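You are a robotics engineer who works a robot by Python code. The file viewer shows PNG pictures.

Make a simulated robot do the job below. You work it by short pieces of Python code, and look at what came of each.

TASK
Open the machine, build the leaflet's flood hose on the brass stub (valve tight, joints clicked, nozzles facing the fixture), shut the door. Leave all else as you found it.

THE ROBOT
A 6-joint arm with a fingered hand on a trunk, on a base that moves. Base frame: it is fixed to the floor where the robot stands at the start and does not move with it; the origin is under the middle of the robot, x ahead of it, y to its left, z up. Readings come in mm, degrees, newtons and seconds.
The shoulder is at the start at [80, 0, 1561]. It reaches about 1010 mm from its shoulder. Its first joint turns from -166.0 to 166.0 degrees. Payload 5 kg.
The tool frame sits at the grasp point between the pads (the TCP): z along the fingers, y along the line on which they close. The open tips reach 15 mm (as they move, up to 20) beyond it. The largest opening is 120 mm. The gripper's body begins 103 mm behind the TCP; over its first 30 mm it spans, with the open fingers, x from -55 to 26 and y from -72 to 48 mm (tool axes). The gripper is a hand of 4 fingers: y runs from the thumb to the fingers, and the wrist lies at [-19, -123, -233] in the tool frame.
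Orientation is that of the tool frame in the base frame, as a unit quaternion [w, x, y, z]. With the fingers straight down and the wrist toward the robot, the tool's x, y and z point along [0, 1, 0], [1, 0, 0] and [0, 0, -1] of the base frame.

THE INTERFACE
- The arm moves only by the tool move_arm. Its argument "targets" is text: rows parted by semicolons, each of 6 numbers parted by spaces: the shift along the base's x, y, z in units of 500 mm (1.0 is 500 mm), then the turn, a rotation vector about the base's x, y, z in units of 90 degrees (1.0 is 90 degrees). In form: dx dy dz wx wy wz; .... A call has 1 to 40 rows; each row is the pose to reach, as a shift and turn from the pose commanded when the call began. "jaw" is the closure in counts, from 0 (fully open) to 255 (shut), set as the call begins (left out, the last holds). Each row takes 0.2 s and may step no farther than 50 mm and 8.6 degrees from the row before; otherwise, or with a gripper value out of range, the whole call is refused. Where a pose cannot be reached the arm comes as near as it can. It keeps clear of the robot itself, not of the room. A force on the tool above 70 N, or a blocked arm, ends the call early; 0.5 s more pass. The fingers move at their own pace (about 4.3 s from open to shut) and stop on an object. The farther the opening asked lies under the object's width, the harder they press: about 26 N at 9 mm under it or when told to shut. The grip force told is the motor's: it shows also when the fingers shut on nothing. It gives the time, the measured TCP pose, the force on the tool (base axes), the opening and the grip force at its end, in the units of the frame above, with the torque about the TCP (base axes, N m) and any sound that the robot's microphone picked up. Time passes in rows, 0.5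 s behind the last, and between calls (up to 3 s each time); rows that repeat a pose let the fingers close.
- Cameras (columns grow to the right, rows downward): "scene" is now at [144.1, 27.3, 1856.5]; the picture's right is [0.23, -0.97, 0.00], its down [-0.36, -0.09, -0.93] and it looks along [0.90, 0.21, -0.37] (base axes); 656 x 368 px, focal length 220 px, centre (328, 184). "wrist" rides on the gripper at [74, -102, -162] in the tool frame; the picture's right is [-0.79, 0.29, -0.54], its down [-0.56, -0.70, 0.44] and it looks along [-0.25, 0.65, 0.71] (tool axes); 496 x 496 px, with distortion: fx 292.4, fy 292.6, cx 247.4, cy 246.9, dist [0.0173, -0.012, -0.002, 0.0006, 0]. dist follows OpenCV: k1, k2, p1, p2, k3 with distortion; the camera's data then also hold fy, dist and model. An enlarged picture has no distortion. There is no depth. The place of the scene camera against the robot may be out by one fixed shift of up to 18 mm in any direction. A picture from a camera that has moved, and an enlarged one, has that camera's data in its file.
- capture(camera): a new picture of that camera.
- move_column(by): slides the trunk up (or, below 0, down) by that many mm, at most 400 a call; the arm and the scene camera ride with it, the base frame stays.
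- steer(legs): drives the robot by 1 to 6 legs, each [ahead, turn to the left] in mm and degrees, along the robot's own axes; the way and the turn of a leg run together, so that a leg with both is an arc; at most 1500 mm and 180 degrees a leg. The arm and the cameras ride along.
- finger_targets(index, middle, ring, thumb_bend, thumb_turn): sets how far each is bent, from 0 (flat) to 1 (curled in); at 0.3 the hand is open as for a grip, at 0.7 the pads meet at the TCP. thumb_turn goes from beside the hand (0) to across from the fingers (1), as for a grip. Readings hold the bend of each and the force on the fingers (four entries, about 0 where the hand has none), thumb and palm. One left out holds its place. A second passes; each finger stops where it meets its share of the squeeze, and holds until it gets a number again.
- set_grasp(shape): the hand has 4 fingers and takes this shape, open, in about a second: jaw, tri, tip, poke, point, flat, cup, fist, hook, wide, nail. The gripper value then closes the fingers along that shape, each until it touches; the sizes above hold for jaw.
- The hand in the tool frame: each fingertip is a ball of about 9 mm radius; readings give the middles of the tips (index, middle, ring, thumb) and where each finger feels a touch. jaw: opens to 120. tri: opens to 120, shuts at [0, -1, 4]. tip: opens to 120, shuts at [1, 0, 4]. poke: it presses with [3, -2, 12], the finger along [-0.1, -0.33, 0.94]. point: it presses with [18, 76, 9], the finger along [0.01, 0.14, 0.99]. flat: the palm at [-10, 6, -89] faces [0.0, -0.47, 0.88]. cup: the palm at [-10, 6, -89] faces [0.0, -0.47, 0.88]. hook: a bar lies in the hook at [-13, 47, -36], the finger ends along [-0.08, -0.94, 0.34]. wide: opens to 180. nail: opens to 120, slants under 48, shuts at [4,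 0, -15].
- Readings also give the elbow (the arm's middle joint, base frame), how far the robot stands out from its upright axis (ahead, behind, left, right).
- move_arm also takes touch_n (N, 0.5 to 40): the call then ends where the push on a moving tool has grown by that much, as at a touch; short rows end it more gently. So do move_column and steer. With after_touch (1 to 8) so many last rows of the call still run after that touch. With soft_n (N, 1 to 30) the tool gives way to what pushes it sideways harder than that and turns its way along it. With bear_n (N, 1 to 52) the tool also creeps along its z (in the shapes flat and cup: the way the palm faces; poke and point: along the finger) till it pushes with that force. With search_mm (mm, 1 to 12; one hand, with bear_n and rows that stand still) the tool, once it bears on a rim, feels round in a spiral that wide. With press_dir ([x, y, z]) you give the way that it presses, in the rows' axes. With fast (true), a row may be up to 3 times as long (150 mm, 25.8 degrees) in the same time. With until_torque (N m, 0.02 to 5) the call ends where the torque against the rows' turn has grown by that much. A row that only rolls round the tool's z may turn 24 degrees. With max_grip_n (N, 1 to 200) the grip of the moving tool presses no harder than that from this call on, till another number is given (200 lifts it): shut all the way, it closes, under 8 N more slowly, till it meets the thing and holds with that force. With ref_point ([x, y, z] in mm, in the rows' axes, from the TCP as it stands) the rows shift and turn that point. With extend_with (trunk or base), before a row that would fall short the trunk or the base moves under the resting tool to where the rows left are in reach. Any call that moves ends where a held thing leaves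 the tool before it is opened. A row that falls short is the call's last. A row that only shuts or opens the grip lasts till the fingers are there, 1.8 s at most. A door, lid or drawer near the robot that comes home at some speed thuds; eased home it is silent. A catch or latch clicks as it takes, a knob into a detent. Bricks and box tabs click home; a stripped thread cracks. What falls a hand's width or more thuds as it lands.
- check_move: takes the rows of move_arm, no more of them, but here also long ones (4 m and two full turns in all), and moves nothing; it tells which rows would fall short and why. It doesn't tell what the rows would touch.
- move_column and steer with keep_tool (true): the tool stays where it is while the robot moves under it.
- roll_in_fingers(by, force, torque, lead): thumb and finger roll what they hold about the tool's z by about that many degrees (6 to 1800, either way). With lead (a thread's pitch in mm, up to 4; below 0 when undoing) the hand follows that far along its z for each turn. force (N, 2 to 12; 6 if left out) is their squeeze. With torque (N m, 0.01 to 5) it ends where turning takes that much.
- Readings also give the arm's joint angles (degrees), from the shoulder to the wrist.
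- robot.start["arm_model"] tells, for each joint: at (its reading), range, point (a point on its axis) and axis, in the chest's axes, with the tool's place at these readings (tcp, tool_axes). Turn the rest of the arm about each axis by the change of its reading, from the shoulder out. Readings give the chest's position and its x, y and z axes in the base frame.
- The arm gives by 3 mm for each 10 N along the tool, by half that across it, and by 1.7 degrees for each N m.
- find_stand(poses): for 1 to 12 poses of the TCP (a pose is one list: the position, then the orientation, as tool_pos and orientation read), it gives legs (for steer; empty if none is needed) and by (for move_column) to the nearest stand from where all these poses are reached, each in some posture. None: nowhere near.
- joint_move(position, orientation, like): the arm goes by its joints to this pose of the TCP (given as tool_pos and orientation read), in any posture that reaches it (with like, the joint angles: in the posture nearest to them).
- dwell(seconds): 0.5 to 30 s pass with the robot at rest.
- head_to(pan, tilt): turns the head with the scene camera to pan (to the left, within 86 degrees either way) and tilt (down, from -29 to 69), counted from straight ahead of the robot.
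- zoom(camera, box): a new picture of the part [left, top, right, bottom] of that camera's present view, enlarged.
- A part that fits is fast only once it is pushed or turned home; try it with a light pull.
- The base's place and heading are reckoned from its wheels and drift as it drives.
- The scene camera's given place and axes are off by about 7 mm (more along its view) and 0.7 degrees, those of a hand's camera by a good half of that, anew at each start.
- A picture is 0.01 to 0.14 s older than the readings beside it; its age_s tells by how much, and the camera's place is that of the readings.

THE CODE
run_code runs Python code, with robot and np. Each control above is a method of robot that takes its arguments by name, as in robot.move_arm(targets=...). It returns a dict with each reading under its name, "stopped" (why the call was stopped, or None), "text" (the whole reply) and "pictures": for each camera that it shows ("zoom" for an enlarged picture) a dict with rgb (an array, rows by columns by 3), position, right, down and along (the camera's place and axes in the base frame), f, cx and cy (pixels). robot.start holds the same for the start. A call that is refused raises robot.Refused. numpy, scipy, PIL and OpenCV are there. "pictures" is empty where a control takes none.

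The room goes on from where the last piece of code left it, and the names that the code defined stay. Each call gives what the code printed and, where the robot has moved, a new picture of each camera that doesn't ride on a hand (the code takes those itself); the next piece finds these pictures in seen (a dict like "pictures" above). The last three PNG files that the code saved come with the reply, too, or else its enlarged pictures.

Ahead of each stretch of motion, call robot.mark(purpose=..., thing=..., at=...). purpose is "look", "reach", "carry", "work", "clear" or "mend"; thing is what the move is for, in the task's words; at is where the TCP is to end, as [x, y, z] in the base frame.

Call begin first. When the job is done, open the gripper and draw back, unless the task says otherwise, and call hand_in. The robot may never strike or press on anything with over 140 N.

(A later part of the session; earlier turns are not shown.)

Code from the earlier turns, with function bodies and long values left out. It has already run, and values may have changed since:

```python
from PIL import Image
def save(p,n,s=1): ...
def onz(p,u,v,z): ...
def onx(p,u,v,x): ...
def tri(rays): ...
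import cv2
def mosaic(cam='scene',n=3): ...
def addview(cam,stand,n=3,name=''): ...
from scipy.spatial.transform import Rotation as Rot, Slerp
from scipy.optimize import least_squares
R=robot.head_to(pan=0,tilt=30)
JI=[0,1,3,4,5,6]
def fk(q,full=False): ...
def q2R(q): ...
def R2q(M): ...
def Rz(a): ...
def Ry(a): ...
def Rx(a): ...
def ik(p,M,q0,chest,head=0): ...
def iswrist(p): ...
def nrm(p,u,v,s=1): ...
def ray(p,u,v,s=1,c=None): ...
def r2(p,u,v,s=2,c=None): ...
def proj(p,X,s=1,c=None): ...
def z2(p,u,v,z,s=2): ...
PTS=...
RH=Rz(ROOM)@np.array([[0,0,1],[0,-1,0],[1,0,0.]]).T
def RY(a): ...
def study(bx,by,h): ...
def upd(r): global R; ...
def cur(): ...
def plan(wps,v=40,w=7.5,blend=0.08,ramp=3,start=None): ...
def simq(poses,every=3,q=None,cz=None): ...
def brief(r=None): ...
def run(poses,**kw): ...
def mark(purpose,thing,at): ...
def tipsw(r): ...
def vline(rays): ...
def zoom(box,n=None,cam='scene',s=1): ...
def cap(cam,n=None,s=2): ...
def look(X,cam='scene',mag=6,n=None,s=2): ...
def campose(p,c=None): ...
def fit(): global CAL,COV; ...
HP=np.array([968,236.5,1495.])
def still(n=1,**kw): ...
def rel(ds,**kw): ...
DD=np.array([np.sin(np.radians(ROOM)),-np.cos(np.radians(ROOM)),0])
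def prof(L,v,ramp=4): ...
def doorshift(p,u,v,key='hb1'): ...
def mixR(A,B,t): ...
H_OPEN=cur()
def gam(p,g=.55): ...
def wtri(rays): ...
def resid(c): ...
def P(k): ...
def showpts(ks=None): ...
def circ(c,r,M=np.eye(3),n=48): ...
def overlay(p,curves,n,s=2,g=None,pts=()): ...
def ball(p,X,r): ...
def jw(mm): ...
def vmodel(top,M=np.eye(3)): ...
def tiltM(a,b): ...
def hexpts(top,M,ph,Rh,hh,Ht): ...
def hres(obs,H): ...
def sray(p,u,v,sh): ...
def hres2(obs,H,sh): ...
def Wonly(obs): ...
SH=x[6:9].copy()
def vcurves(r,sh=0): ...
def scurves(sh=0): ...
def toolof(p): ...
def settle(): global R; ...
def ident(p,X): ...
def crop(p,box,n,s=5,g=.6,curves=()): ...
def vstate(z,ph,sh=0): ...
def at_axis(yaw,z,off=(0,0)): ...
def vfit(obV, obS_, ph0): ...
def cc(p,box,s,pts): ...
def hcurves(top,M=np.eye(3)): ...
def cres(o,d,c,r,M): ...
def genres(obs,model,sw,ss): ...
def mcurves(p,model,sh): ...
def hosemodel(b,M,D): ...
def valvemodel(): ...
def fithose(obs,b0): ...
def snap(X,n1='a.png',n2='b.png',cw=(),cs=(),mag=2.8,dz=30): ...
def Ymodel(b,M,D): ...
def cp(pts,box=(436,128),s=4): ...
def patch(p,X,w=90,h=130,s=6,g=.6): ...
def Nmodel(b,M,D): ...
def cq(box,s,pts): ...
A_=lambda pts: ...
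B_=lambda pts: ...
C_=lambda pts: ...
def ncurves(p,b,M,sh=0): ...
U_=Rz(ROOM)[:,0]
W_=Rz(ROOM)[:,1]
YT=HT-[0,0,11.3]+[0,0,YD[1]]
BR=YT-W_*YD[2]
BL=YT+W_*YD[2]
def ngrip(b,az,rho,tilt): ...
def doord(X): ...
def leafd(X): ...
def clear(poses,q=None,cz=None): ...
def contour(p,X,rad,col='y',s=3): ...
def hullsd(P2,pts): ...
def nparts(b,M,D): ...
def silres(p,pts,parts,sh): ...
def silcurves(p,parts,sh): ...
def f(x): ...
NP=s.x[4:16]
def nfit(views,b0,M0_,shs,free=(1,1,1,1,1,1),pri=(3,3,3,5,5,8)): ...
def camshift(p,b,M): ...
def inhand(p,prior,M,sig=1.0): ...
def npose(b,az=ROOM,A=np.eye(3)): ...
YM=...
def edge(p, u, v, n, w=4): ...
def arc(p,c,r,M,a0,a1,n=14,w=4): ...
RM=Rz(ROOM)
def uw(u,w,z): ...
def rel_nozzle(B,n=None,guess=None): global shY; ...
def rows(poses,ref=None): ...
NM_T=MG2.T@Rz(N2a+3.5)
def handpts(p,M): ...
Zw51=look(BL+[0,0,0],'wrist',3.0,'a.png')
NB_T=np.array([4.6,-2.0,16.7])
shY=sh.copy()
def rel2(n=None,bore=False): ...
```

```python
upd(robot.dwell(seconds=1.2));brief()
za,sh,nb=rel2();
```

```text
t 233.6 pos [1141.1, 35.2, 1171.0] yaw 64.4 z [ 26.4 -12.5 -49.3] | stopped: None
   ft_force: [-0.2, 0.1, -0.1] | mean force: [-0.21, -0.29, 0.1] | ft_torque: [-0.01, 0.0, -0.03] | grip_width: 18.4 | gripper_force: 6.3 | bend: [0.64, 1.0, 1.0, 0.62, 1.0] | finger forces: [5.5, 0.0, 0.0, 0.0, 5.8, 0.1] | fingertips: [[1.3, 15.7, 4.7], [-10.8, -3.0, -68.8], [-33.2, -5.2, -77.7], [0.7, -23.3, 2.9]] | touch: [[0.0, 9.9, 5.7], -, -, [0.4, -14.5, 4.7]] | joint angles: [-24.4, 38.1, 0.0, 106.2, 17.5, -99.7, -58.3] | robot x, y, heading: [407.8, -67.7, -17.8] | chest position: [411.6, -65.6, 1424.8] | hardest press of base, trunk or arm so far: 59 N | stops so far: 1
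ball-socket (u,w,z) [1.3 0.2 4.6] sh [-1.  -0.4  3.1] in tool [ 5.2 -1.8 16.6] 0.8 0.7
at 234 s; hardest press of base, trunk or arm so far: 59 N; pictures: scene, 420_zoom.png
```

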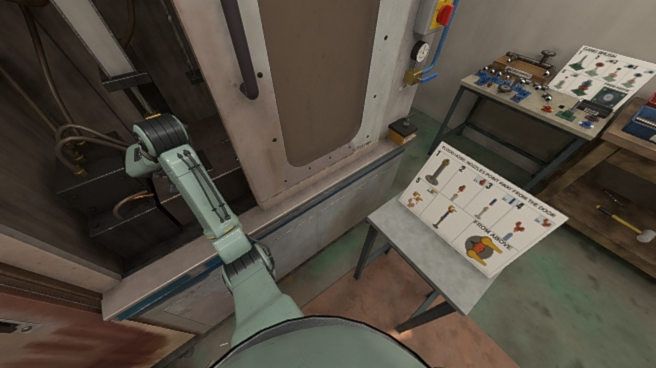

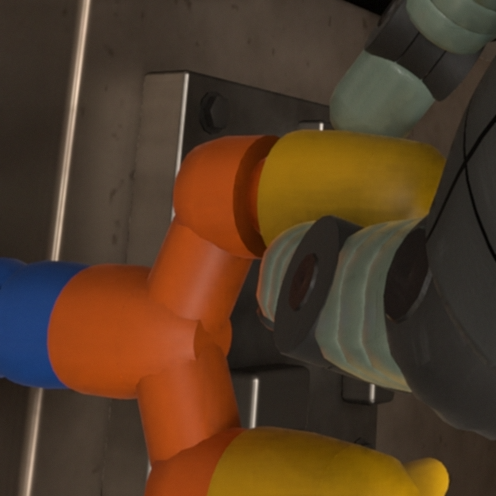

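```python
Zw52=look(BL+[0,0,0],'wrist',3.0,None)
def toolpatch(p,c=np.array([0,-2,8.]),half=28,n=700):
    o,M=toolof(p);cam=np.array([74,-102,-162.]);d=(c-cam)/np.linalg.norm(c-cam)
    up=-np.array([.515,0,.857]);up=up-d*(up@d);up/=np.linalg.norm(up);rt=np.cross(d,up)
    g=np.linspace(-half,half,n);X=c+rt*g[None,:,None]-up*g[:,None,None]
    uv=proj(p,(o+X.reshape(-1,3)@M.T),1).reshape(n,n,2).astype(np.float32)
    return cv2.remap(p['rgb'],uv[...,0],uv[...,1],cv2.INTER_CUBIC)
A,Bm=toolpatch(Zw51),toolpatch(Zw52)
Image.fromarray(np.hstack([A,Bm,np.clip(128+(A.astype(int)-Bm)*2,0,255).astype(np.uint8)])).save('a.png')
za,sh,nb=rel2();
```

```text
ball-socket (u,w,z) [1.3 0.2 4.6] sh [-1.  -0.4  3.1] in tool [ 5.2 -1.8 16.6] 0.8 0.7
at 234 s; hardest press of base, trunk or arm so far: 59 N; pictures: none, as the robot has not moved
```

```python
Image.fromarray(np.hstack([A,Bm,np.clip(128+(A.astype(int)-Bm)*2,0,255).astype(np.uint8)])).resize((1500,500)).save('b.png')
```

```text
at 234 s; hardest press of base, trunk or arm so far: 59 N; pictures: b.png
```

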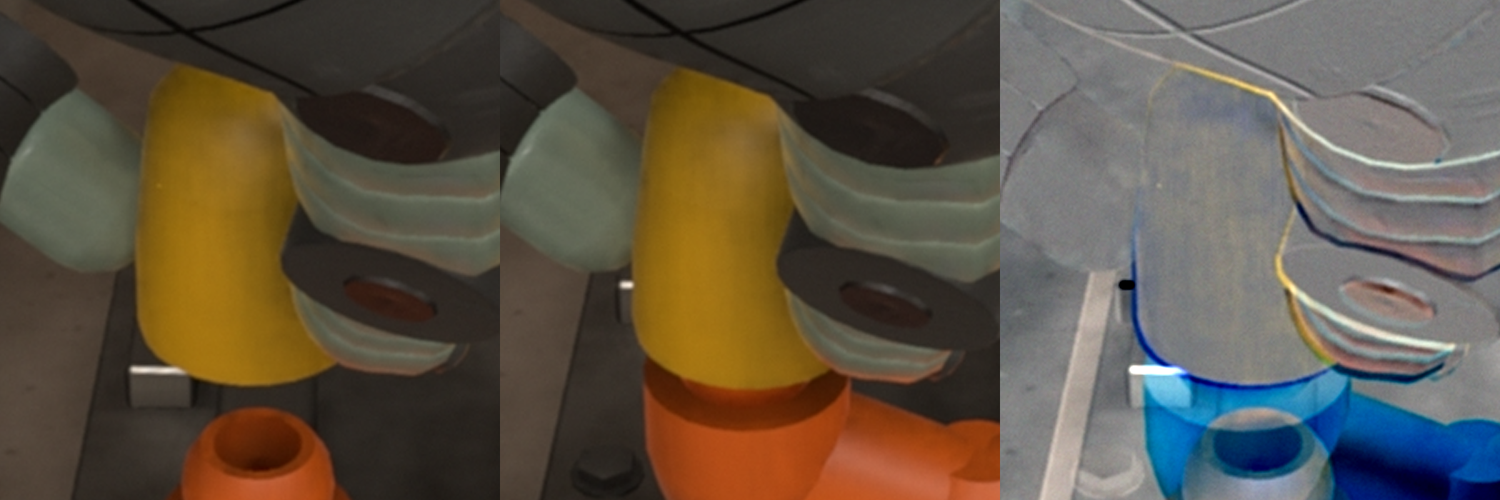

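```python
rel([uw(-.5,.2,-.5)]*9,bear_n=3.8,press_dir=[float(x) for x in uw(.05,0,-1)])
print([l for l in R['text'].split('\n') if 'heard' in l or 'sound' in l])
upd(robot.dwell(seconds=0.6));brief()
za,sh,nb=rel2('a.png')
```

```text
t 235.6 pos [1140.5, 35.6, 1165.3] yaw 64.5 z [ 26.6 -12.5 -49.2] | stopped: None
   ft_force: [-1.2, 0.5, 4.3] | mean force: [-0.47, 0.55, 2.01] | ft_torque: [-0.02, 0.0, 0.03] | grip_width: 18.6 | gripper_force: 6.3 | bend: [0.64, 1.0, 1.0, 0.62, 1.0] | finger forces: [6.3, 0.0, 0.1, 0.0, 6.2, 0.0] | fingertips: [[1.9, 16.7, 4.7], [-10.8, -3.0, -68.8], [-33.2, -5.2, -77.7], [-0.1, -21.4, 2.7]] | touch: [[-0.5, 10.1, 6.5], -, -, [-1.0, -13.5, 4.8]] | joint angles: [-24.4, 37.4, 0.0, 106.2, 17.5, -98.9, -58.6] | joints allow a turn about the tool's z of: [160.0, -30.0] | robot x, y, heading: [407.8, -67.7, -17.8] | chest position: [410.3, -65.1, 1423.2] | hardest press of base, trunk or arm so far: 59 N | stops so far: 1
[]
t 236.2 pos [1140.5, 35.6, 1165.3] yaw 64.3 z [ 26.4 -12.4 -49.3] | stopped: None
   ft_force: [-0.8, 0.9, 2.6] | mean force: [-0.59, 1.0, 3.18] | ft_torque: [0.02, -0.01, -0.01] | grip_width: 18.6 | gripper_force: 5.8 | bend: [0.64, 1.0, 1.0, 0.62, 1.0] | finger forces: [6.4, 0.0, 0.1, 0.0, 6.3, 0.0] | fingertips: [[1.9, 16.7, 4.7], [-10.8, -3.0, -68.8], [-33.2, -5.2, -77.7], [-0.1, -21.4, 2.7]] | touch: [[0.1, 9.2, 6.0], -, -, [-1.6, -14.2, 4.8]] | joint angles: [-24.4, 37.4, 0.0, 106.2, 17.5, -98.9, -58.6] | robot x, y, heading: [407.8, -67.7, -17.8] | chest position: [410.4, -65.1, 1423.2] | hardest press of base, trunk or arm so far: 59 N | stops so far: 1
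ball-socket (u,w,z) [ 0.3  0.4 11.2] sh [-0.2 -0.6  3.3] in tool [ 4.3 -1.4 16.3] 1.5 0.7
at 236 s; hardest press of base, trunk or arm so far: 59 N; pictures: scene, a.png
```

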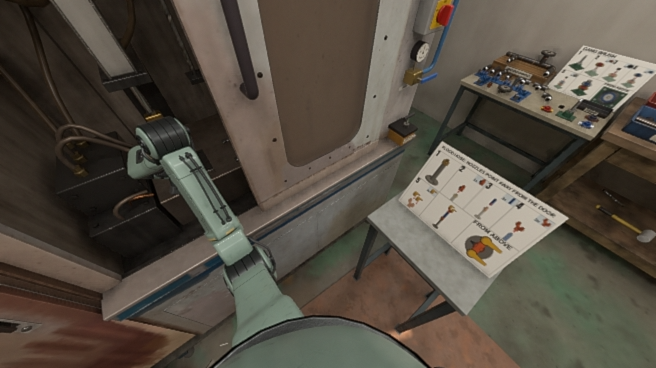

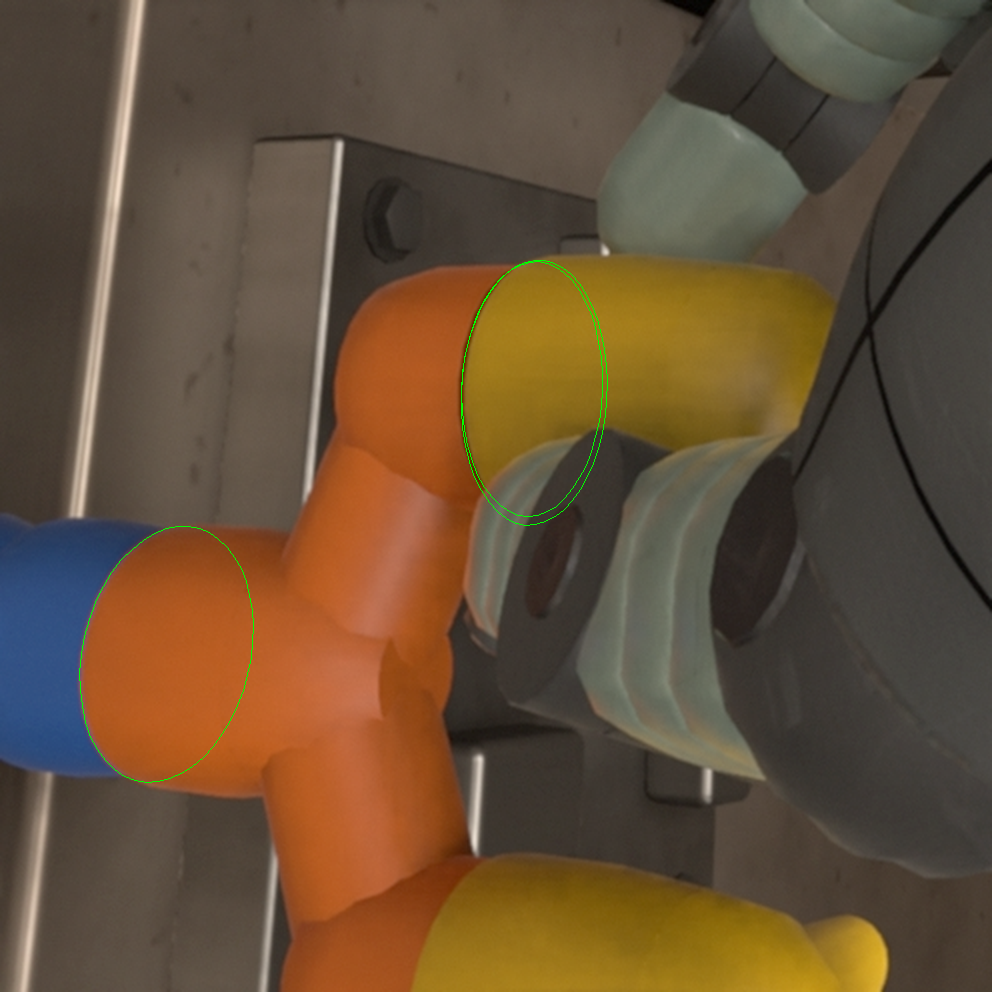

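```python
rel([uw(-.25,.35,-.2)]*5,bear_n=4.5,press_dir=[float(x) for x in uw(0,.03,-1)])
print([l for l in R['text'].split('\n') if 'heard' in l or 'sound' in l])
upd(robot.dwell(seconds=0.6));brief()
za,sh,nb=rel2('a.png')
```

```text
t 237.4 pos [1140.5, 34.1, 1164.6] yaw 64.5 z [ 26.7 -12.4 -49.1] | stopped: None
   ft_force: [-0.8, 0.7, 3.7] | mean force: [-0.93, 0.35, 3.45] | ft_torque: [-0.03, -0.01, 0.0] | grip_width: 18.8 | gripper_force: 5.5 | bend: [0.64, 1.0, 1.0, 0.62, 1.0] | finger forces: [6.0, 0.0, 0.0, 0.1, 6.5, 0.0] | fingertips: [[1.9, 16.7, 4.7], [-10.8, -3.0, -68.8], [-33.2, -5.2, -77.7], [-0.1, -21.4, 2.7]] | touch: [[-0.1, 9.7, 6.4], -, -, [-1.3, -14.5, 4.6]] | joint angles: [-24.5, 37.2, 0.0, 106.2, 17.4, -98.8, -58.6] | joints allow a turn about the tool's z of: [160.0, -30.0] | robot x, y, heading: [407.8, -67.7, -17.8] | chest position: [410.1, -65.3, 1423.3] | heard: snap | hardest press of base, trunk or arm so far: 59 N | stops so far: 1
['heard: snap']
t 238.0 pos [1140.6, 34.1, 1164.5] yaw 64.5 z [ 26.7 -12.4 -49.1] | stopped: None
   ft_force: [-0.8, 0.2, 4.7] | mean force: [-1.05, 0.52, 3.56] | ft_torque: [0.0, 0.0, 0.01] | grip_width: 18.9 | gripper_force: 5.6 | bend: [0.64, 1.0, 1.0, 0.61, 1.0] | finger forces: [6.2, 0.0, 0.0, 0.0, 6.4, 0.0] | fingertips: [[1.9, 16.7, 4.7], [-10.8, -3.0, -68.8], [-33.2, -5.2, -77.7], [-0.1, -21.4, 2.7]] | touch: [[0.1, 10.0, 5.8], -, -, [-0.8, -15.3, 4.8]] | joint angles: [-24.5, 37.2, 0.0, 106.3, 17.4, -98.8, -58.6] | robot x, y, heading: [407.8, -67.7, -17.8] | chest position: [410.2, -65.3, 1423.2] | hardest press of base, trunk or arm so far: 59 N | stops so far: 1
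ball-socket (u,w,z) [ 2.6 -0.1  9.7] sh [-2.3 -0.8  4.8] in tool [ 4.1 -1.5 16.1] 4.1 0.6
at 238 s; hardest press of base, trunk or arm so far: 59 N; pictures: scene, a.png
```

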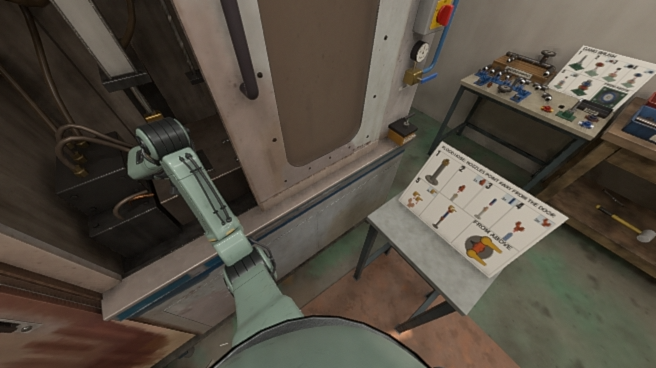

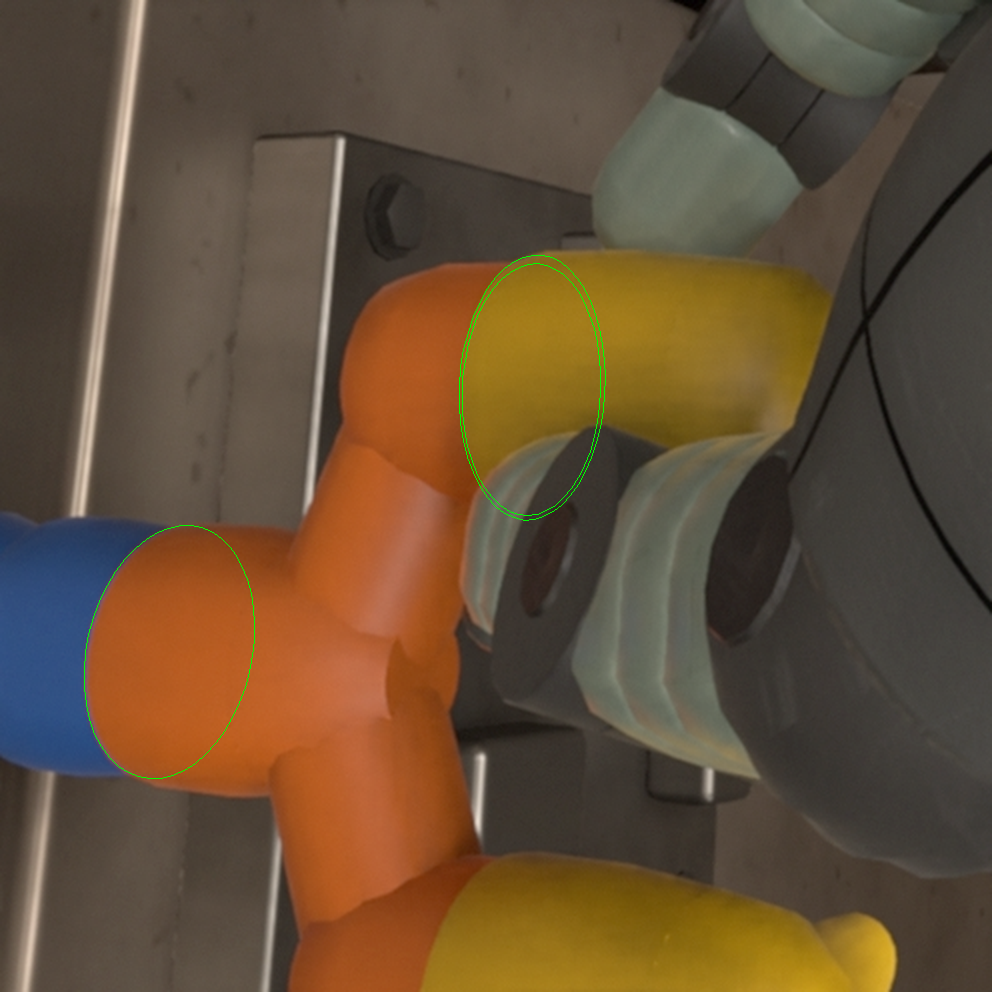

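```python
p0,M0=cur()
mark('clear','second nozzle',p0+[0,0,45]-U_*60)
still(1,jaw=jw(39))
print([l for l in R['text'].split('\n') if 'heard' in l])
Zw53=look(BL+[0,-15,-25],'wrist',2.2,'a.png')
```

```text
t 241.2 pos [1139.4, 36.2, 1165.1] yaw 64.4 z [ 26.5 -12.4 -49.3] | stopped: None
   ft_force: [0.7, 0.0, 0.1] | mean force: [-0.18, 0.03, 0.35] | ft_torque: [0.03, 0.0, -0.03] | grip_width: 40.5 | gripper_force: 0.1 | bend: [0.56, 0.93, 0.95, 0.57, 1.0] | finger forces: [0.0, 0.1, 0.0, 0.0, 0.1, 0.0] | fingertips: [[0.4, 29.3, 4.7], [-10.6, -5.4, -56.1], [-33.1, -8.1, -66.5], [0.2, -29.3, 3.4]] | joint angles: [-24.6, 37.2, 0.0, 106.5, 17.3, -99.1, -58.4] | joints allow a turn about the tool's z of: [160.0, -30.0] | robot x, y, heading: [407.8, -67.7, -17.8] | chest position: [411.9, -65.9, 1423.4] | hardest press of base, trunk or arm so far: 59 N | stops so far: 1
[]
at 241 s; hardest press of base, trunk or arm so far: 59 N; pictures: scene, a.png
```

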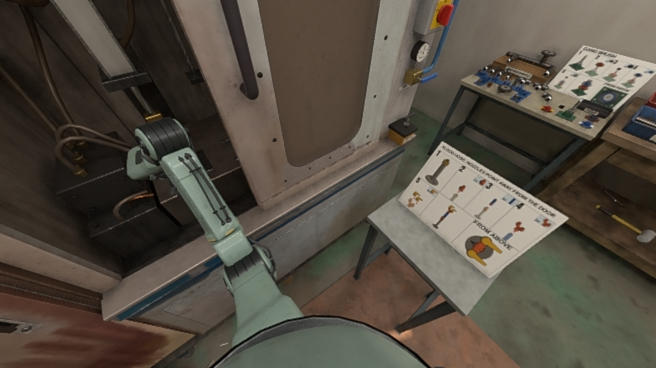

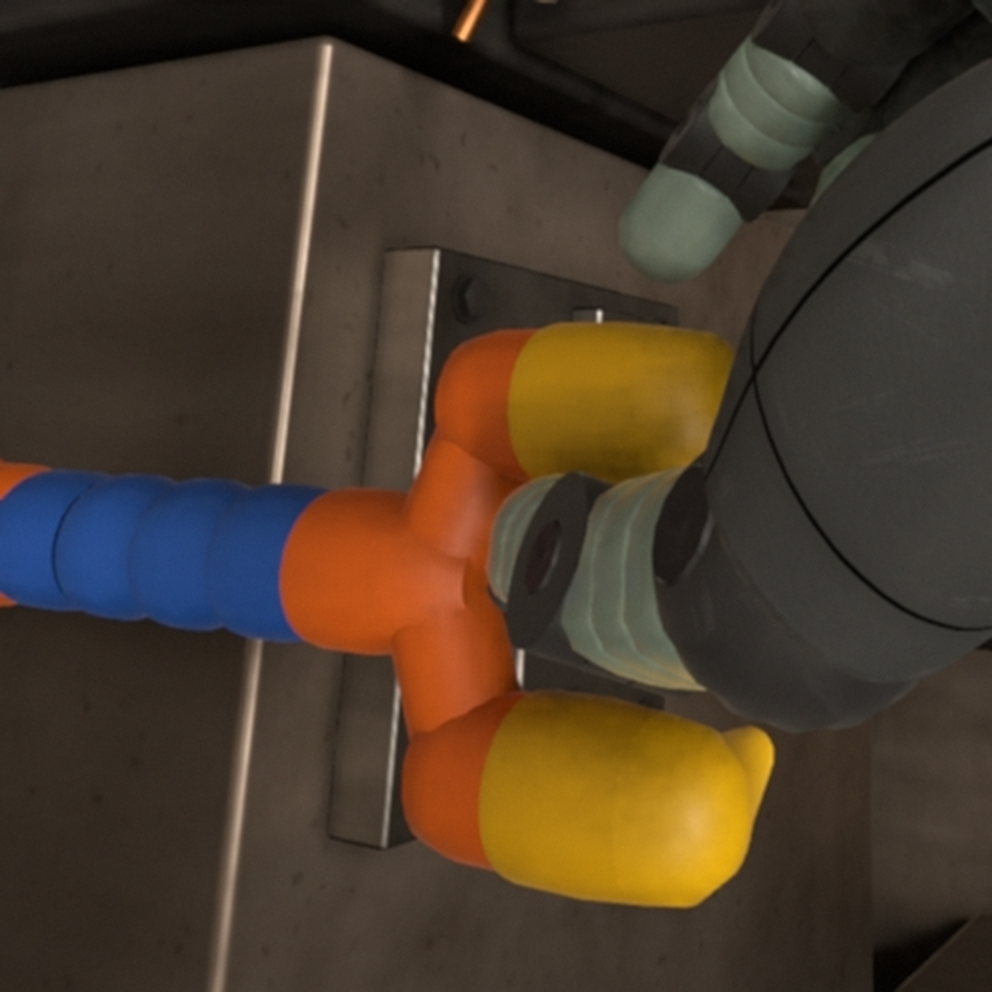

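```python
np.set_printoptions(precision=3,suppress=True)
print(RH,DD,H_OPEN,HP)
print(robot.start['arm_model'])
np.set_printoptions(precision=1,suppress=True)
```

```text
[[ 0.     0.082  0.997]
 [ 0.    -0.997  0.082]
 [ 1.     0.     0.   ]] [ 0.082 -0.997  0.   ] (array([1009. , -227.1, 1494.5]), array([[ 0.002, -0.305,  0.952],
       [ 0.003, -0.952, -0.305],
       [ 1.   ,  0.003, -0.001]])) [ 968.   236.5 1495. ]
{'at': [-51.54, 47.48, 0.0, 96.4, -31.34, -115.0, 30.72], 'range': [[-164.0, 164.0], [-66.0, 124.0], [0.0, 0.0], [2.0, 147.0], [-164.0, 164.0], [-115.0, 115.0], [-172.0, 172.0]], 'point': [[79.8, -0.3, 102.1], [79.9, -0.3, -2.9], [135.9, 70.2, -85.5], [282.8, 255.2, -249.5], [342.1, 329.9, -184.4], [426.8, 436.6, 2.3], [469.0, 436.7, -53.6]], 'axis': [[0.0001, 0.0002, -1.0], [0.7831, -0.6219, 0.0], [0.0, 0.0, 0.0], [0.7831, -0.6219, 0.0], [0.3666, 0.4615, 0.8079], [0.4075, -0.8602, 0.3065], [0.6031, 0.0015, -0.7976]], 'slides': [False, False, False, False, False, False, False], 'tcp': [550.1, 456.4, -230.5], 'tool_axes': [[0.0, 1.0, 0.0019], [1.0, 0.0, 0.0017], [0.0017, 0.0019, -1.0]]}
at 241 s; hardest press of base, trunk or arm so far: 59 N; pictures: none, as the robot has not moved
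```

```python
BAR_O=np.array([997.,-214.,0]);BAR_S=BAR_O-DD*450
print('bar from H_OPEN',H_OPEN[0]-H_OPEN[1][:,2]*15,'shut',BAR_S)
def hpose(s,yaw,z,back=0,dep=12):
    M=Rz(yaw)@RH;b=BAR_O-DD*s+[0,0,z]
    return b+M[:,2]*(dep-back),M
ch=np.array(R['chest position'],float)+[0,0,3.5]
for cz in (1427,1567):
  for z in (1460,1500,1540,1580):
    for yaw in (-15,-25,-35):
        c=ch.copy();c[2]=cz
        p0,M0=cur()
        wps=[(p0+[0,0,45],M0),(p0+[0,0,60]-U_*130,M0),(np.array([915,-150,1290.]),mixR(M0,Rz(yaw)@RH,.7)),hpose(0,yaw,z,70),hpose(0,yaw,z)]
        pl=plan(wps);q=np.array(R['joint angles']);Q=[];E=[]
        for p,M in pl+[hpose(s,yaw,z) for s in np.linspace(0,450,10)]:
            q,e=ik(p,M,q,c,-18);Q.append(q);E.append(e)
        Q=np.array(Q);n=len(pl)
        print(cz,z,yaw,'appr err',round(max(E[:n]),1),'slide err',round(max(E[n:]),1),'min',Q[n:].min(0).round(),'max',Q[n:].max(0).round())
```

```text
bar from H_OPEN [ 994.7 -222.5 1494.5] shut [960.1 234.5   0. ]
1427 1460 -15 appr err 61.5 slide err 0.0 min [ -78.   33.    0.   96. -105. -100.   93.] max [-25.  49.   0. 143. -54. -88. 124.]
1427 1460 -25 appr err 37.9 slide err 0.0 min [ -77.   34.    0.   86. -111. -107.   98.] max [-29.  53.   0. 137. -69. -87. 128.]
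1427 1460 -35 appr err 254.5 slide err 259.0 min [ -71.   18.    0.    2. -114. -115. -172.] max [ -21.   89.    0.  103.  -90.  -62. -172.]
1427 1500 -15 appr err 68.8 slide err 0.0 min [ -78.   40.    0.   95. -105.  -99.   88.] max [-25.  53.   0. 142. -54. -89. 120.]
1427 1500 -25 appr err 43.4 slide err 0.0 min [ -77.   41.    0.   85. -112. -106.   92.] max [-29.  57.   0. 136. -69. -89. 125.]
1427 1500 -35 appr err 271.9 slide err 274.4 min [ -71.   22.    0.    2. -115. -115. -172.] max [ -20.   92.    0.  102.  -91.  -60. -172.]
1427 1540 -15 appr err 75.2 slide err 0.0 min [ -78.   48.    0.   94. -106.  -98.   83.] max [-25.  58.   0. 141. -54. -90. 117.]
1427 1540 -25 appr err 48.7 slide err 0.0 min [ -77.   48.    0.   84. -112. -105.   88.] max [-29.  61.   0. 135. -69. -90. 122.]
1427 1540 -35 appr err 288.5 slide err 289.8 min [ -71.   27.    0.    2. -116. -115. -172.] max [ -20.   96.    0.  100.  -92.  -60. -172.]
1427 1580 -15 appr err 79.9 slide err 0.0 min [ -78.   54.    0.   92. -106.  -98.   79.] max [-25.  62.   0. 138. -55. -90. 114.]
1427 1580 -25 appr err 54.2 slide err 0.0 min [ -77.   54.    0.   82. -113. -104.   84.] max [-29.  66.   0. 132. -69. -90. 119.]
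1427 1580 -35 appr err 304.5 slide err 301.1 min [ -71.   33.    0.    2. -116. -115. -172.] max [ -20.   99.    0.   96.  -93.  -60. -172.]
1567 1460 -15 appr err 6.3 slide err 0.0 min [ -78.   10.    0.   93. -101. -104.  116.] max [-25.  36.   0. 139. -58. -72. 140.]
1567 1460 -25 appr err 0.0 slide err 0.0 min [ -77.   14.    0.   82. -106. -112.  121.] max [-29.  41.   0. 133. -72. -78. 143.]
1567 1460 -35 appr err 188.7 slide err 195.0 min [ -71.    8.    0.   27. -108. -115. -172.] max [ -25.   63.    0.  102.  -94.  -69. -172.]
1567 1500 -15 appr err 20.1 slide err 0.0 min [ -78.   16.    0.   95. -102. -103.  109.] max [-25.  39.   0. 141. -56. -77. 135.]
1567 1500 -25 appr err 0.0 slide err 0.0 min [ -77.   19.    0.   84. -107. -110.  114.] max [-29.  44.   0. 135. -71. -81. 138.]
1567 1500 -35 appr err 207.5 slide err 214.4 min [ -71.   10.    0.    2. -110. -115. -172.] max [ -24.   81.    0.  103.  -86.  -67. -170.]
1567 1540 -15 appr err 31.5 slide err 0.0 min [ -78.   22.    0.   96. -103. -102.  102.] max [-25.  43.   0. 143. -55. -81. 130.]
1567 1540 -25 appr err 3.1 slide err 0.0 min [ -77.   25.    0.   85. -109. -109.  107.] max [-29.  48.   0. 137. -70. -83. 134.]
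1567 1540 -35 appr err 226.0 slide err 233.0 min [ -71.   13.    0.    2. -111. -115. -172.] max [ -23.   84.    0.  103.  -88.  -64. -172.]
1567 1580 -15 appr err 43.0 slide err 0.0 min [ -78.   29.    0.   96. -104. -101.   96.] max [-25.  47.   0. 143. -54. -86. 126.]
1567 1580 -25 appr err 12.1 slide err 0.0 min [ -77.   31.    0.   86. -110. -108.  101.] max [-29.  51.   0. 137. -69. -86. 130.]
1567 1580 -35 appr err 244.2 slide err 250.6 min [ -71.   16.    0.    2. -113. -115. -172.] max [ -22.   87.    0.  103.  -89.  -62. -172.]
at 241 s; hardest press of base, trunk or arm so far: 59 N; pictures: none, as the robot has not moved
```

```python
def fkw(q):
    a,b=fk(q);return ch+Rz(-18)@a,Rz(-18)@b
p0,M0=cur();q0=np.array(R['joint angles'])
print(fkw(q0)[0],p0)
qg=np.array([-30,40,0,135,-100,-100,100.])
for z in (1450,1470,1500):
  for yaw in (-15,-20,-25,-30):
    for back in (0,50,70):
        q,e=ik(*hpose(0,yaw,z,back),qg,ch,-18);print(z,yaw,back,q.round(),round(e,1))
```

```text
[1139.2   35.  1164.2] [1139.4   36.2 1165.1]
1450 -15 0 [-25.  31.   0. 143. -54. -87.  95.] 0.0
1450 -15 50 [-29.  30.   0. 147. -61. -89.  92.] 20.7
1450 -15 70 [-32.  31.   0. 147. -65. -89.  93.] 35.7
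1450 -20 0 [-27.  32.   0. 140. -62. -86.  97.] 0.0
1450 -20 50 [-32.  30.   0. 147. -66. -89.  92.] 4.3
1450 -20 70 [-34.  31.   0. 147. -71. -89.  92.] 18.1
1450 -25 0 [-29.  33.   0. 137. -69. -86.  99.] 0.0
1450 -25 50 [-34.  31.   0. 144. -73. -89.  95.] 0.0
1450 -25 70 [-36.  30.   0. 147. -76. -89.  93.] 0.0
1450 -30 0 [-31.  34.   0. 133. -75. -87. 102.] 0.0
1450 -30 50 [-36.  32.   0. 140. -81. -89.  98.] 0.0
1450 -30 70 [-39.  31.   0. 143. -83. -89.  96.] 0.0
1470 -15 0 [-25.  35.   0. 143. -54. -89.  92.] 0.0
1470 -15 50 [-29.  35.   0. 147. -61. -91.  89.] 19.7
1470 -15 70 [-32.  35.   0. 147. -65. -91.  88.] 34.6
1470 -20 0 [-27.  35.   0. 140. -62. -88.  94.] 0.0
1470 -20 50 [-32.  34.   0. 147. -66. -91.  89.] 3.4
1470 -20 70 [-34.  35.   0. 147. -71. -91.  88.] 17.1
1470 -25 0 [-29.  36.   0. 137. -69. -87.  97.] 0.0
1470 -25 50 [-34.  35.   0. 144. -73. -90.  91.] 0.0
1470 -25 70 [-36.  34.   0. 147. -76. -90.  89.] 0.0
1470 -30 0 [-31.  37.   0. 133. -75. -88.  99.] 0.0
1470 -30 50 [-36.  35.   0. 140. -80. -89.  94.] 0.0
1470 -30 70 [-39.  35.   0. 142. -83. -90.  93.] 0.0
1500 -15 0 [-25.  40.   0. 142. -54. -92.  88.] 0.0
1500 -15 50 [-29.  41.   0. 147. -60. -94.  83.] 15.9
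1500 -15 70 [-32.  42.   0. 147. -65. -95.  82.] 30.6
1500 -20 0 [-27.  41.   0. 139. -62. -90.  90.] 0.0
1500 -20 50 [-31.  40.   0. 147. -66. -93.  83.] 0.0
1500 -20 70 [-34.  41.   0. 147. -70. -93.  82.] 13.5
1500 -25 0 [-29.  41.   0. 136. -69. -89.  92.] 0.0
1500 -25 50 [-34.  40.   0. 143. -73. -91.  86.] 0.0
1500 -25 70 [-36.  40.   0. 146. -76. -92.  84.] 0.0
1500 -30 0 [-31.  42.   0. 133. -75. -89.  95.] 0.0
1500 -30 50 [-36.  41.   0. 139. -80. -90.  90.] 0.0
1500 -30 70 [-39.  40.   0. 142. -83. -90.  88.] 0.0
at 241 s; hardest press of base, trunk or arm so far: 59 N; pictures: none, as the robot has not moved
```

```python
from scipy.optimize import minimize
HJ=[((-19,-123,-233),68),((-19,-85,-183),48),((-15,-45,-130),48),((74,-102,-162),26),((0,-58,-45),18),((0,-55,-90),28),((-15,20,-95),45),
    ((8,62,-45),14),((-36,62,-50),14),((8,44,4),11),((-36,45,0),11),((0,-44,3),11)]
def doord2(X):
    d=doord(X)
    # lower bracket of the handle back to the door
    t=np.clip((X-[997,-214,1390])@U_,0,50);d5=np.linalg.norm(X-(np.array([997,-214,1390.])+U_*t))-15
    return min(d,d5)
def hclear(p,M): return min(doord2(p+M@np.array(c))-r for c,r in HJ)
OUT=(p0+[0,0,70]-U_*135+W_*5,M0)
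qa,_=ik(*OUT,q0,ch,-18)
ZH=1480;YH=-25
qb,e=ik(*hpose(0,YH,ZH,58),qg,ch,-18);print(qa,qb,e)
def bez(qm,t): return (1-t)**2*qa+2*t*(1-t)*qm+t*t*qb
def prof_(qm): return np.array([hclear(*fkw(bez(qm,t))) for t in np.linspace(0,1,21)])
qm0=(qa+qb)/2
print(prof_(qm0).round())
for t in np.linspace(0,1,11): print(fkw(bez(qm0,t))[0].round(),end=' ')
print()
for dq in ([-5,-10,0,15,0,0,0],[-8,-15,0,18,0,0,0],[-8,-10,0,18,-10,0,0],[-8,-10,0,20,0,-10,0],[-5,0,0,20,0,-10,0]):
    print(dq,prof_(qm0+dq).round(),max(bez(qm0+dq,t)[3] for t in np.linspace(0,1,21)).round())
```

```text
[ -25.5   31.8    0.   133.2   19.4 -115.   -50.8] [-35.   36.5   0.  144.9 -74.3 -90.4  88.6] 1.4900068167385201e-12
[131. 128. 126. 120. 115. 101.  85.  70.  52.  32.  13.  -4.  -8. -11. -11. -11.  -2. -16. -17.   9.  37.]
[1016.   33. 1220.] [1026.   19. 1234.] [1036.    5. 1252.] [1045.  -12. 1273.] [1051.  -32. 1297.] [1053.  -55. 1325.] [1050.  -81. 1356.] [1040. -110. 1388.] [1020. -141. 1420.] [ 992. -171. 1452.] [ 954. -198. 1480.] 
[-5, -10, 0, 15, 0, 0, 0] [131. 134. 136. 139. 132. 119. 105.  90.  70.  51.  36.  26.  16.  17.   7.  14.   3.  -1.  -3.  15.  37.] 148.0
[-8, -15, 0, 18, 0, 0, 0] [131. 137. 142. 147. 141. 130. 116. 101.  83.  65.  50.  40.  30.  26.  18.  18.  10.   5.  -1.  15.  37.] 149.0
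[-8, -10, 0, 18, -10, 0, 0] [131. 133. 135. 137. 130. 114.  97.  81.  63.  47.  34.  26.  25.  18.  18.  12.   8.   0.   5.  19.  37.] 149.0
[-8, -10, 0, 20, 0, -10, 0] [131. 137. 142. 148. 141. 130. 116. 102.  84.  67.  54.  45.  36.  34.  22.  23.  14.   5.   1.  16.  37.] 150.0
[-5, 0, 0, 20, 0, -10, 0] [131. 133. 136. 139. 132. 121. 105.  90.  70.  54.  43.  32.  26.  25.  17.  19.   9.   0.   2.  18.  37.] 150.0
at 241 s; hardest press of base, trunk or arm so far: 59 N; pictures: none, as the robot has not moved
```

```python
M1=Rot.from_rotvec(np.radians(-9)*W_).as_matrix()@M0
OUT=(p0+[0,0,70]-U_*115+W_*5,M1)
qa,e=ik(*OUT,q0,ch,-18);print(qa,e)
ZH=1470;YH=-26
qb,e=ik(*hpose(0,YH,ZH,58),qg,ch,-18);print(qb,e)
TS=np.linspace(0,1,31)
def bez3(x,t):
    a=np.zeros(7);b=np.zeros(7);a[JI]=x[:6];b[JI]=x[6:]
    return (1-t)**3*qa+3*t*(1-t)**2*a+3*t*t*(1-t)*b+t**3*qb
def cost(x):
    Q=np.array([bez3(x,t) for t in TS]);PM=[fkw(q) for q in Q]
    c=np.array([hclear(*pm) for pm in PM]);Pp=np.array([p for p,M in PM])
    lim=np.maximum(Q[:,3]-145,0)+np.maximum(-112-Q[:,5],0)
    return np.r_[np.maximum(30-c,0)*2,lim*10,np.diff(Pp,axis=0).ravel()*.15,np.diff(Q,axis=0).ravel()*.3]
x0=np.r_[(qa+(qb-qa)/3+[-10,-10,0,8,-10,0,0])[JI],(qa+(qb-qa)*2/3+[-15,-10,0,5,-25,0,0])[JI]]
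s=least_squares(cost,x0,max_nfev=60);XB=s.x
for t in np.linspace(0,1,16):
    q=bez3(XB,t);p,M=fkw(q);print(round(t,2),p.round(),q.round(),'z',M[:,2].round(2),'clear',round(hclear(p,M)))
```

```text
[ -26.3   31.5    0.   134.8   16.9 -111.9  -54. ] 1.841051572614476e-13
[-35.5  34.7   0.  144.3 -75.8 -89.8  90.9] 3.661408365176655e-13
0.0 [1024.   32. 1235.] [ -26.   32.    0.  135.   17. -112.  -54.] z [ 0.6 -0.2 -0.8] clear 128
0.07 [1020.   18. 1252.] [ -24.   32.    0.  137.   17. -112.  -47.] z [ 0.6 -0.2 -0.8] clear 119
0.13 [1017.    7. 1266.] [ -24.   33.    0.  139.   14. -112.  -40.] z [ 0.6 -0.2 -0.8] clear 115
0.2 [1017.   -1. 1280.] [ -25.   33.    0.  141.    8. -111.  -31.] z [ 0.5 -0.2 -0.8] clear 115
0.27 [1018.   -9. 1293.] [ -26.   34.    0.  142.    1. -111.  -22.] z [ 0.5 -0.1 -0.8] clear 107
0.33 [1019.  -17. 1306.] [ -29.   34.    0.  143.   -9. -110.  -12.] z [ 0.5 -0.1 -0.8] clear 87
0.4 [1018.  -26. 1320.] [ -32.   35.    0.  144.  -19. -109.   -2.] z [ 0.5 -0.1 -0.8] clear 67
0.47 [1015.  -37. 1334.] [ -35.   35.    0.  145.  -31. -108.    8.] z [ 0.6 -0.1 -0.8] clear 44
0.53 [1010.  -51. 1350.] [ -38.   35.    0.  145.  -42. -106.   19.] z [ 0.6 -0.1 -0.8] clear 31
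0.6 [1001.  -67. 1365.] [ -40.   35.    0.  145.  -52. -104.   30.] z [ 0.7 -0.1 -0.7] clear 34
0.67 [ 989.  -85. 1382.] [ -42.   36.    0.  145.  -62. -102.   41.] z [ 0.8 -0.1 -0.6] clear 31
0.73 [ 976. -105. 1399.] [ -44.   36.    0.  145.  -70. -100.   52.] z [ 0.8 -0.2 -0.5] clear 41
0.8 [ 963. -126. 1417.] [-44.  35.   0. 145. -76. -98.  62.] z [ 0.9 -0.2 -0.4] clear 33
0.87 [ 954. -148. 1435.] [-43.  35.   0. 145. -79. -95.  72.] z [ 0.9 -0.3 -0.3] clear 30
0.93 [ 951. -171. 1453.] [-40.  35.   0. 144. -79. -93.  82.] z [ 0.9 -0.3 -0.1] clear 32
1.0 [ 954. -197. 1470.] [-36.  35.   0. 144. -76. -90.  91.] z [ 0.9 -0.4  0. ] clear 37
at 241 s; hardest press of base, trunk or arm so far: 59 N; pictures: none, as the robot has not moved
```

```python
p0,M0=cur()
pl=plan([(p0+[0,0,38]-U_*8,M0),OUT],v=30)
n2=np.vstack(nparts(BL-[0,0,15],RM,NP));n1=np.vstack(nparts(BR-[0,0,15],RM,NP));nn=np.vstack([n1,n2])
for p,M in [(p0,M0)]+pl: print(p.round(),[round(np.linalg.norm(nn-(p+M@np.array(t)),axis=1).min()-9) for t in R['fingertips']])
print(clear(pl))
mark('clear','flood hose',pl[-1][0])
run(pl)
print([l for l in R['text'].split('\n') if 'heard' in l])
Zw54=look(YT+[0,0,-30],'wrist',2.0,'a.png');Zw55=cap('wrist');save(Zw55,'b.png') if 'save' in globals() else None
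```

```text
[1139.   36. 1165.] [11, 35, 51, 6]
[1137.   36. 1175.] [12, 45, 61, 9]
[1132.   36. 1193.] [15, 64, 80, 17]
[1109.   35. 1210.] [30, 89, 103, 42]
[1081.   34. 1218.] [51, 112, 124, 68]
[1053.   33. 1227.] [77, 139, 148, 96]
[1034.   32. 1232.] [95, 157, 166, 115]
[1024.   32. 1235.] [104, 166, 175, 124]
{'q': array([ -26.3,   31.5,    0. ,  134.8,   16.9, -111.9,  -54. ]), 'err': 0.0, 'j6': 112, 'door': 54, 'leaf': 619}
t 243.0 pos [1024.8, 32.1, 1232.6] yaw 64.3 z [ 33.9 -12.2 -44.5] | stopped: None
   ft_force: [-1.0, 0.5, 0.1] | ft_torque: [-0.05, -0.01, 0.06] | grip_width: 40.5 | gripper_force: 0.1 | bend: [0.56, 0.93, 0.95, 0.57, 1.0] | finger forces: [0.1, 0.0, 0.1, 0.0, 0.1, 0.0] | fingertips: [[0.4, 29.3, 4.7], [-10.6, -5.4, -56.1], [-33.1, -8.1, -66.5], [0.2, -29.3, 3.4]] | joint angles: [-26.3, 31.1, 0.0, 134.8, 16.3, -111.3, -54.2] | joints allow a turn about the tool's z of: [140.0, 0.0] | robot x, y, heading: [407.9, -67.7, -17.8] | chest position: [411.8, -65.8, 1423.4] | hardest press of base, trunk or arm so far: 59 N | stops so far: 1
[]
at 243 s; hardest press of base, trunk or arm so far: 59 N; pictures: scene, a.png, b.png
```

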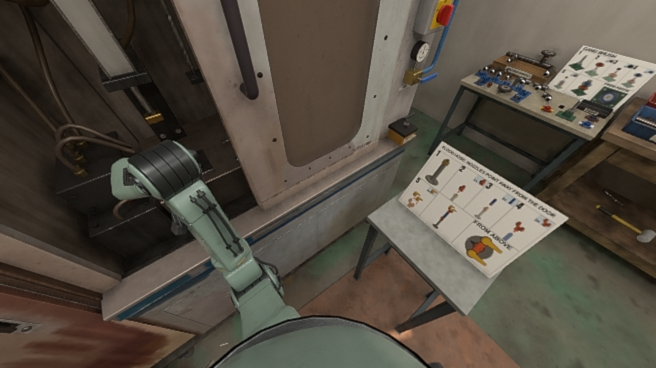

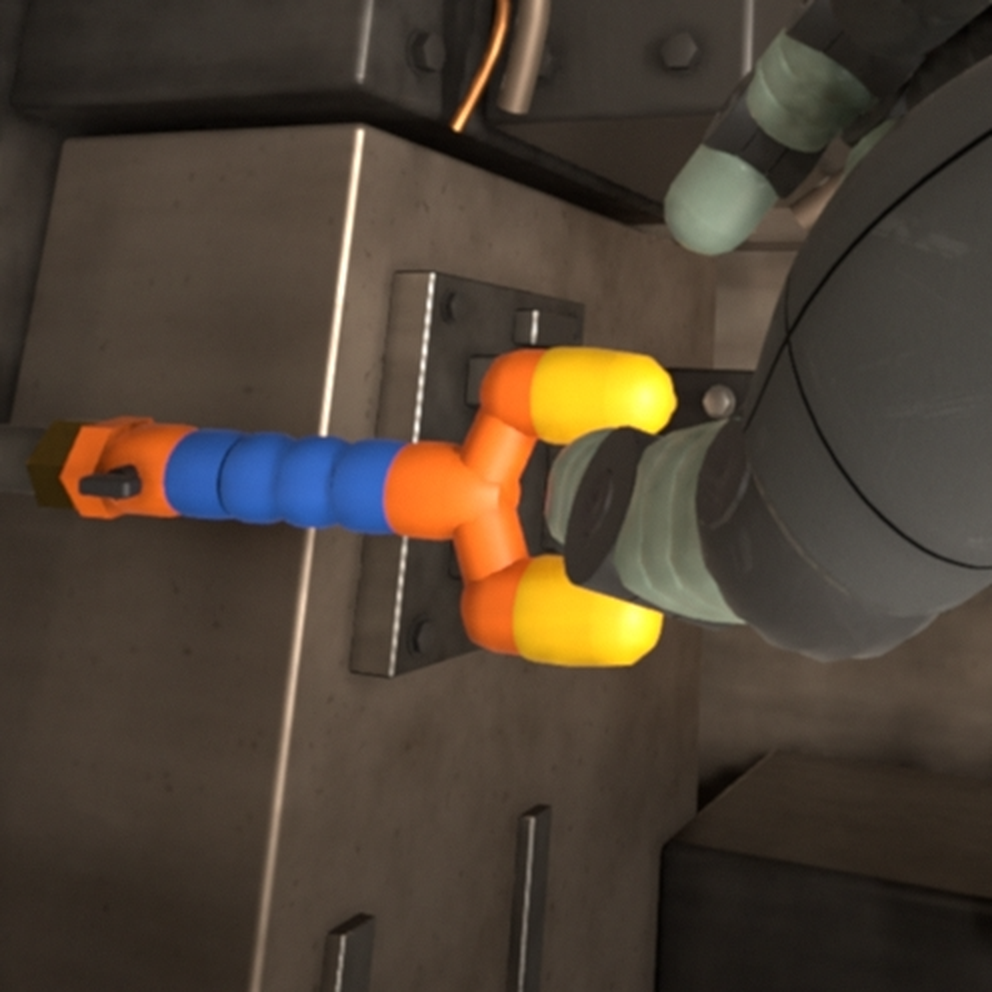

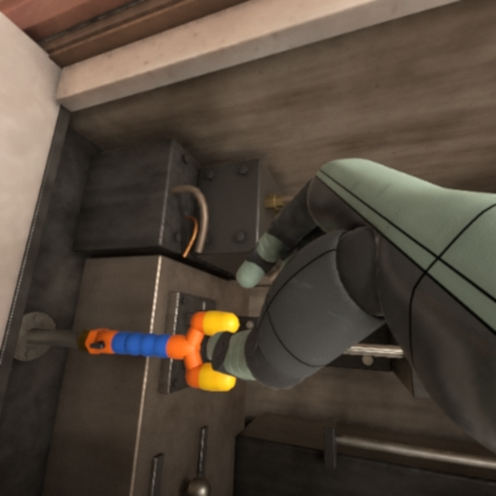

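```python
zoom([390,135,590,285],'a.png','scene',2)
look(np.array([997,-214,1450.]),'scene',3,'b.png')
p1,M1c=cur();qa=np.array(R['joint angles'])
PM=[fkw(bez3(XB,t)) for t in np.linspace(0,1,16)][1:-1]+[hpose(0,YH,ZH,58)]
plA=plan(PM,blend=0.02,v=40,w=7.5);print(len(plA),[round(hclear(*pm)) for pm in plA])
print(robot.check_move(targets=rows(plA))['text'])
print(PTS.keys())
```

```text
28 [125, 119, 115, 114, 114, 112, 103, 92, 82, 72, 63, 51, 42, 36, 31, 30, 34, 33, 31, 36, 41, 37, 31, 29, 29, 32, 35, 37]
every row is in reach
fingertips at the last pose, as now bent (base frame): [[950.0, -228.0, 1470.0], [905.0, -174.0, 1458.0], [897.0, -168.0, 1436.0], [969.0, -172.0, 1469.0]]
dict_keys(['foot', 'tcorner', 'lcorner', 'Ynear', 'Yfar', 'hose', 'valve', 'b1', 'b2', 'b3', 'b4', 'b5', 'b6', 'stub', 'clampL', 'fixL', 'hb1', 'hb2', 'rb1', 'rb2', 'stubtop', 'vtop13'])
at 243 s; hardest press of base, trunk or arm so far: 59 N; pictures: scene, a.png, b.png
```

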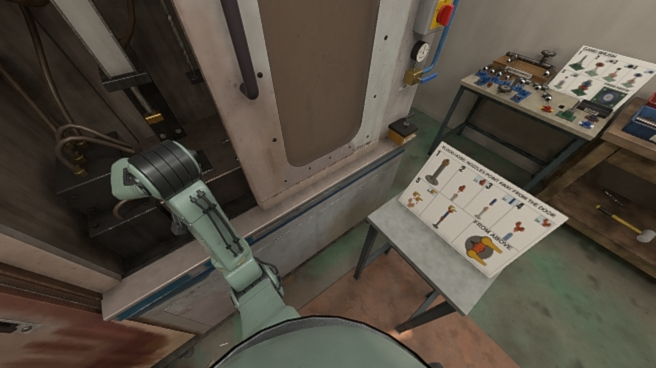

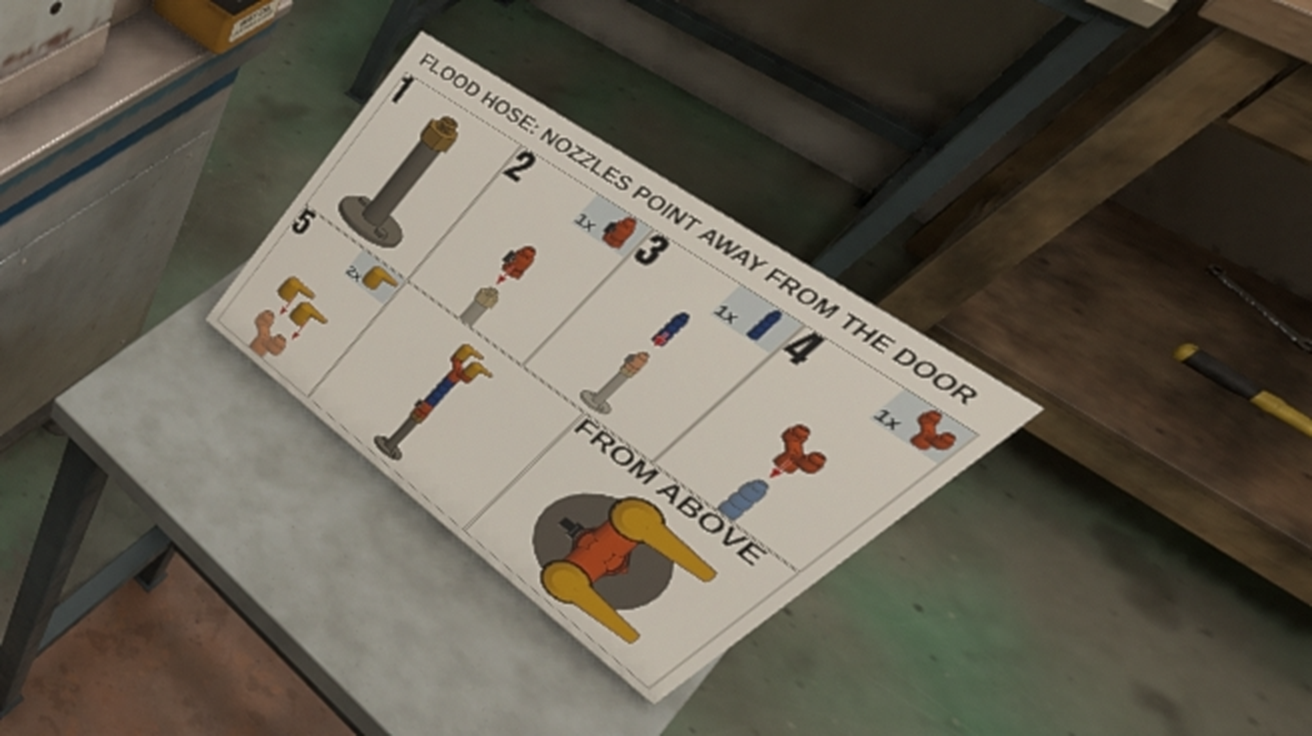

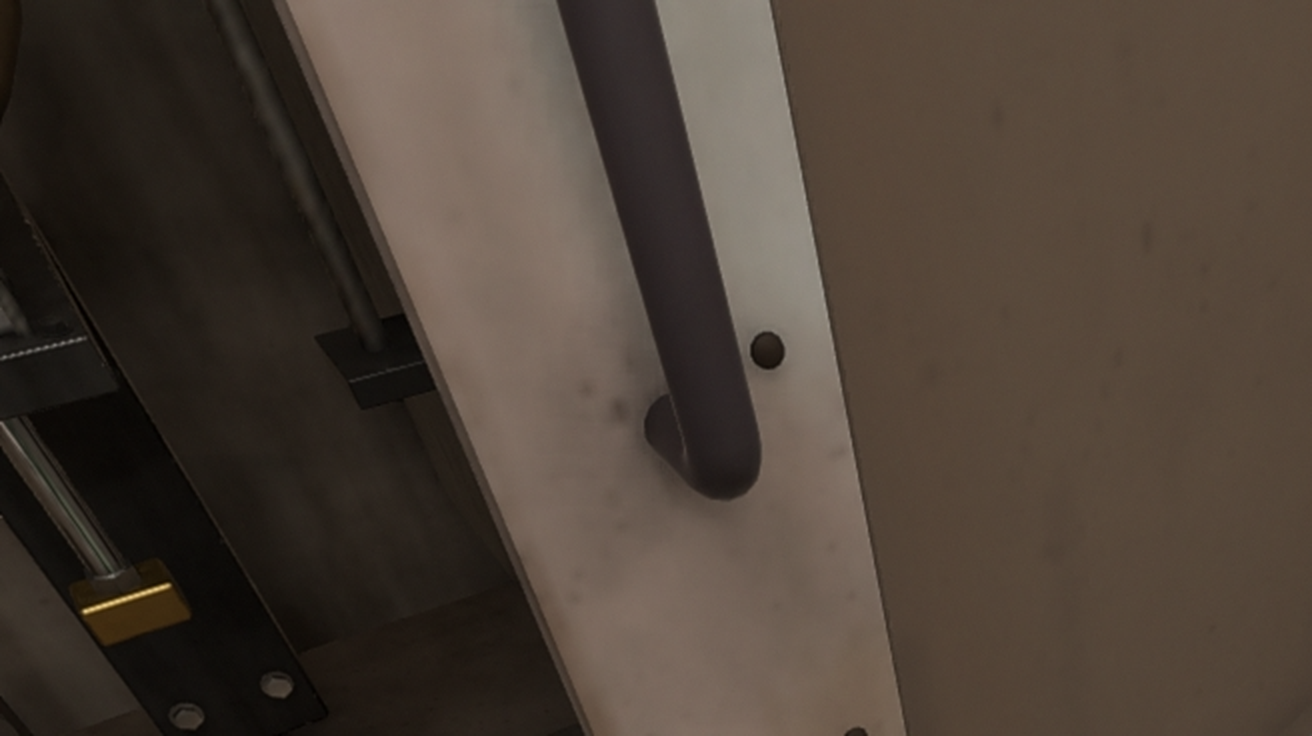

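```python
Zh=look(np.array([997,-214,1450.]),'scene',3,None)
print(P('hb1'),P('hb2'),SH)
overlay(Zh,[circ(np.array([997,-214,z])-SH,12.5) for z in (1400,1430,1470,1510)],'a.png',g=.7,pts=[P('hb1')+DD*450-SH,P('hb2')+DD*450-SH,np.array([1042,-142.7,1400])-SH])
```

```text
[1014.2  199.6 1614.1] [1012.1  198.6 1422.1] [2.7 4.  0.9]
at 243 s; hardest press of base, trunk or arm so far: 59 N; pictures: a.png
```

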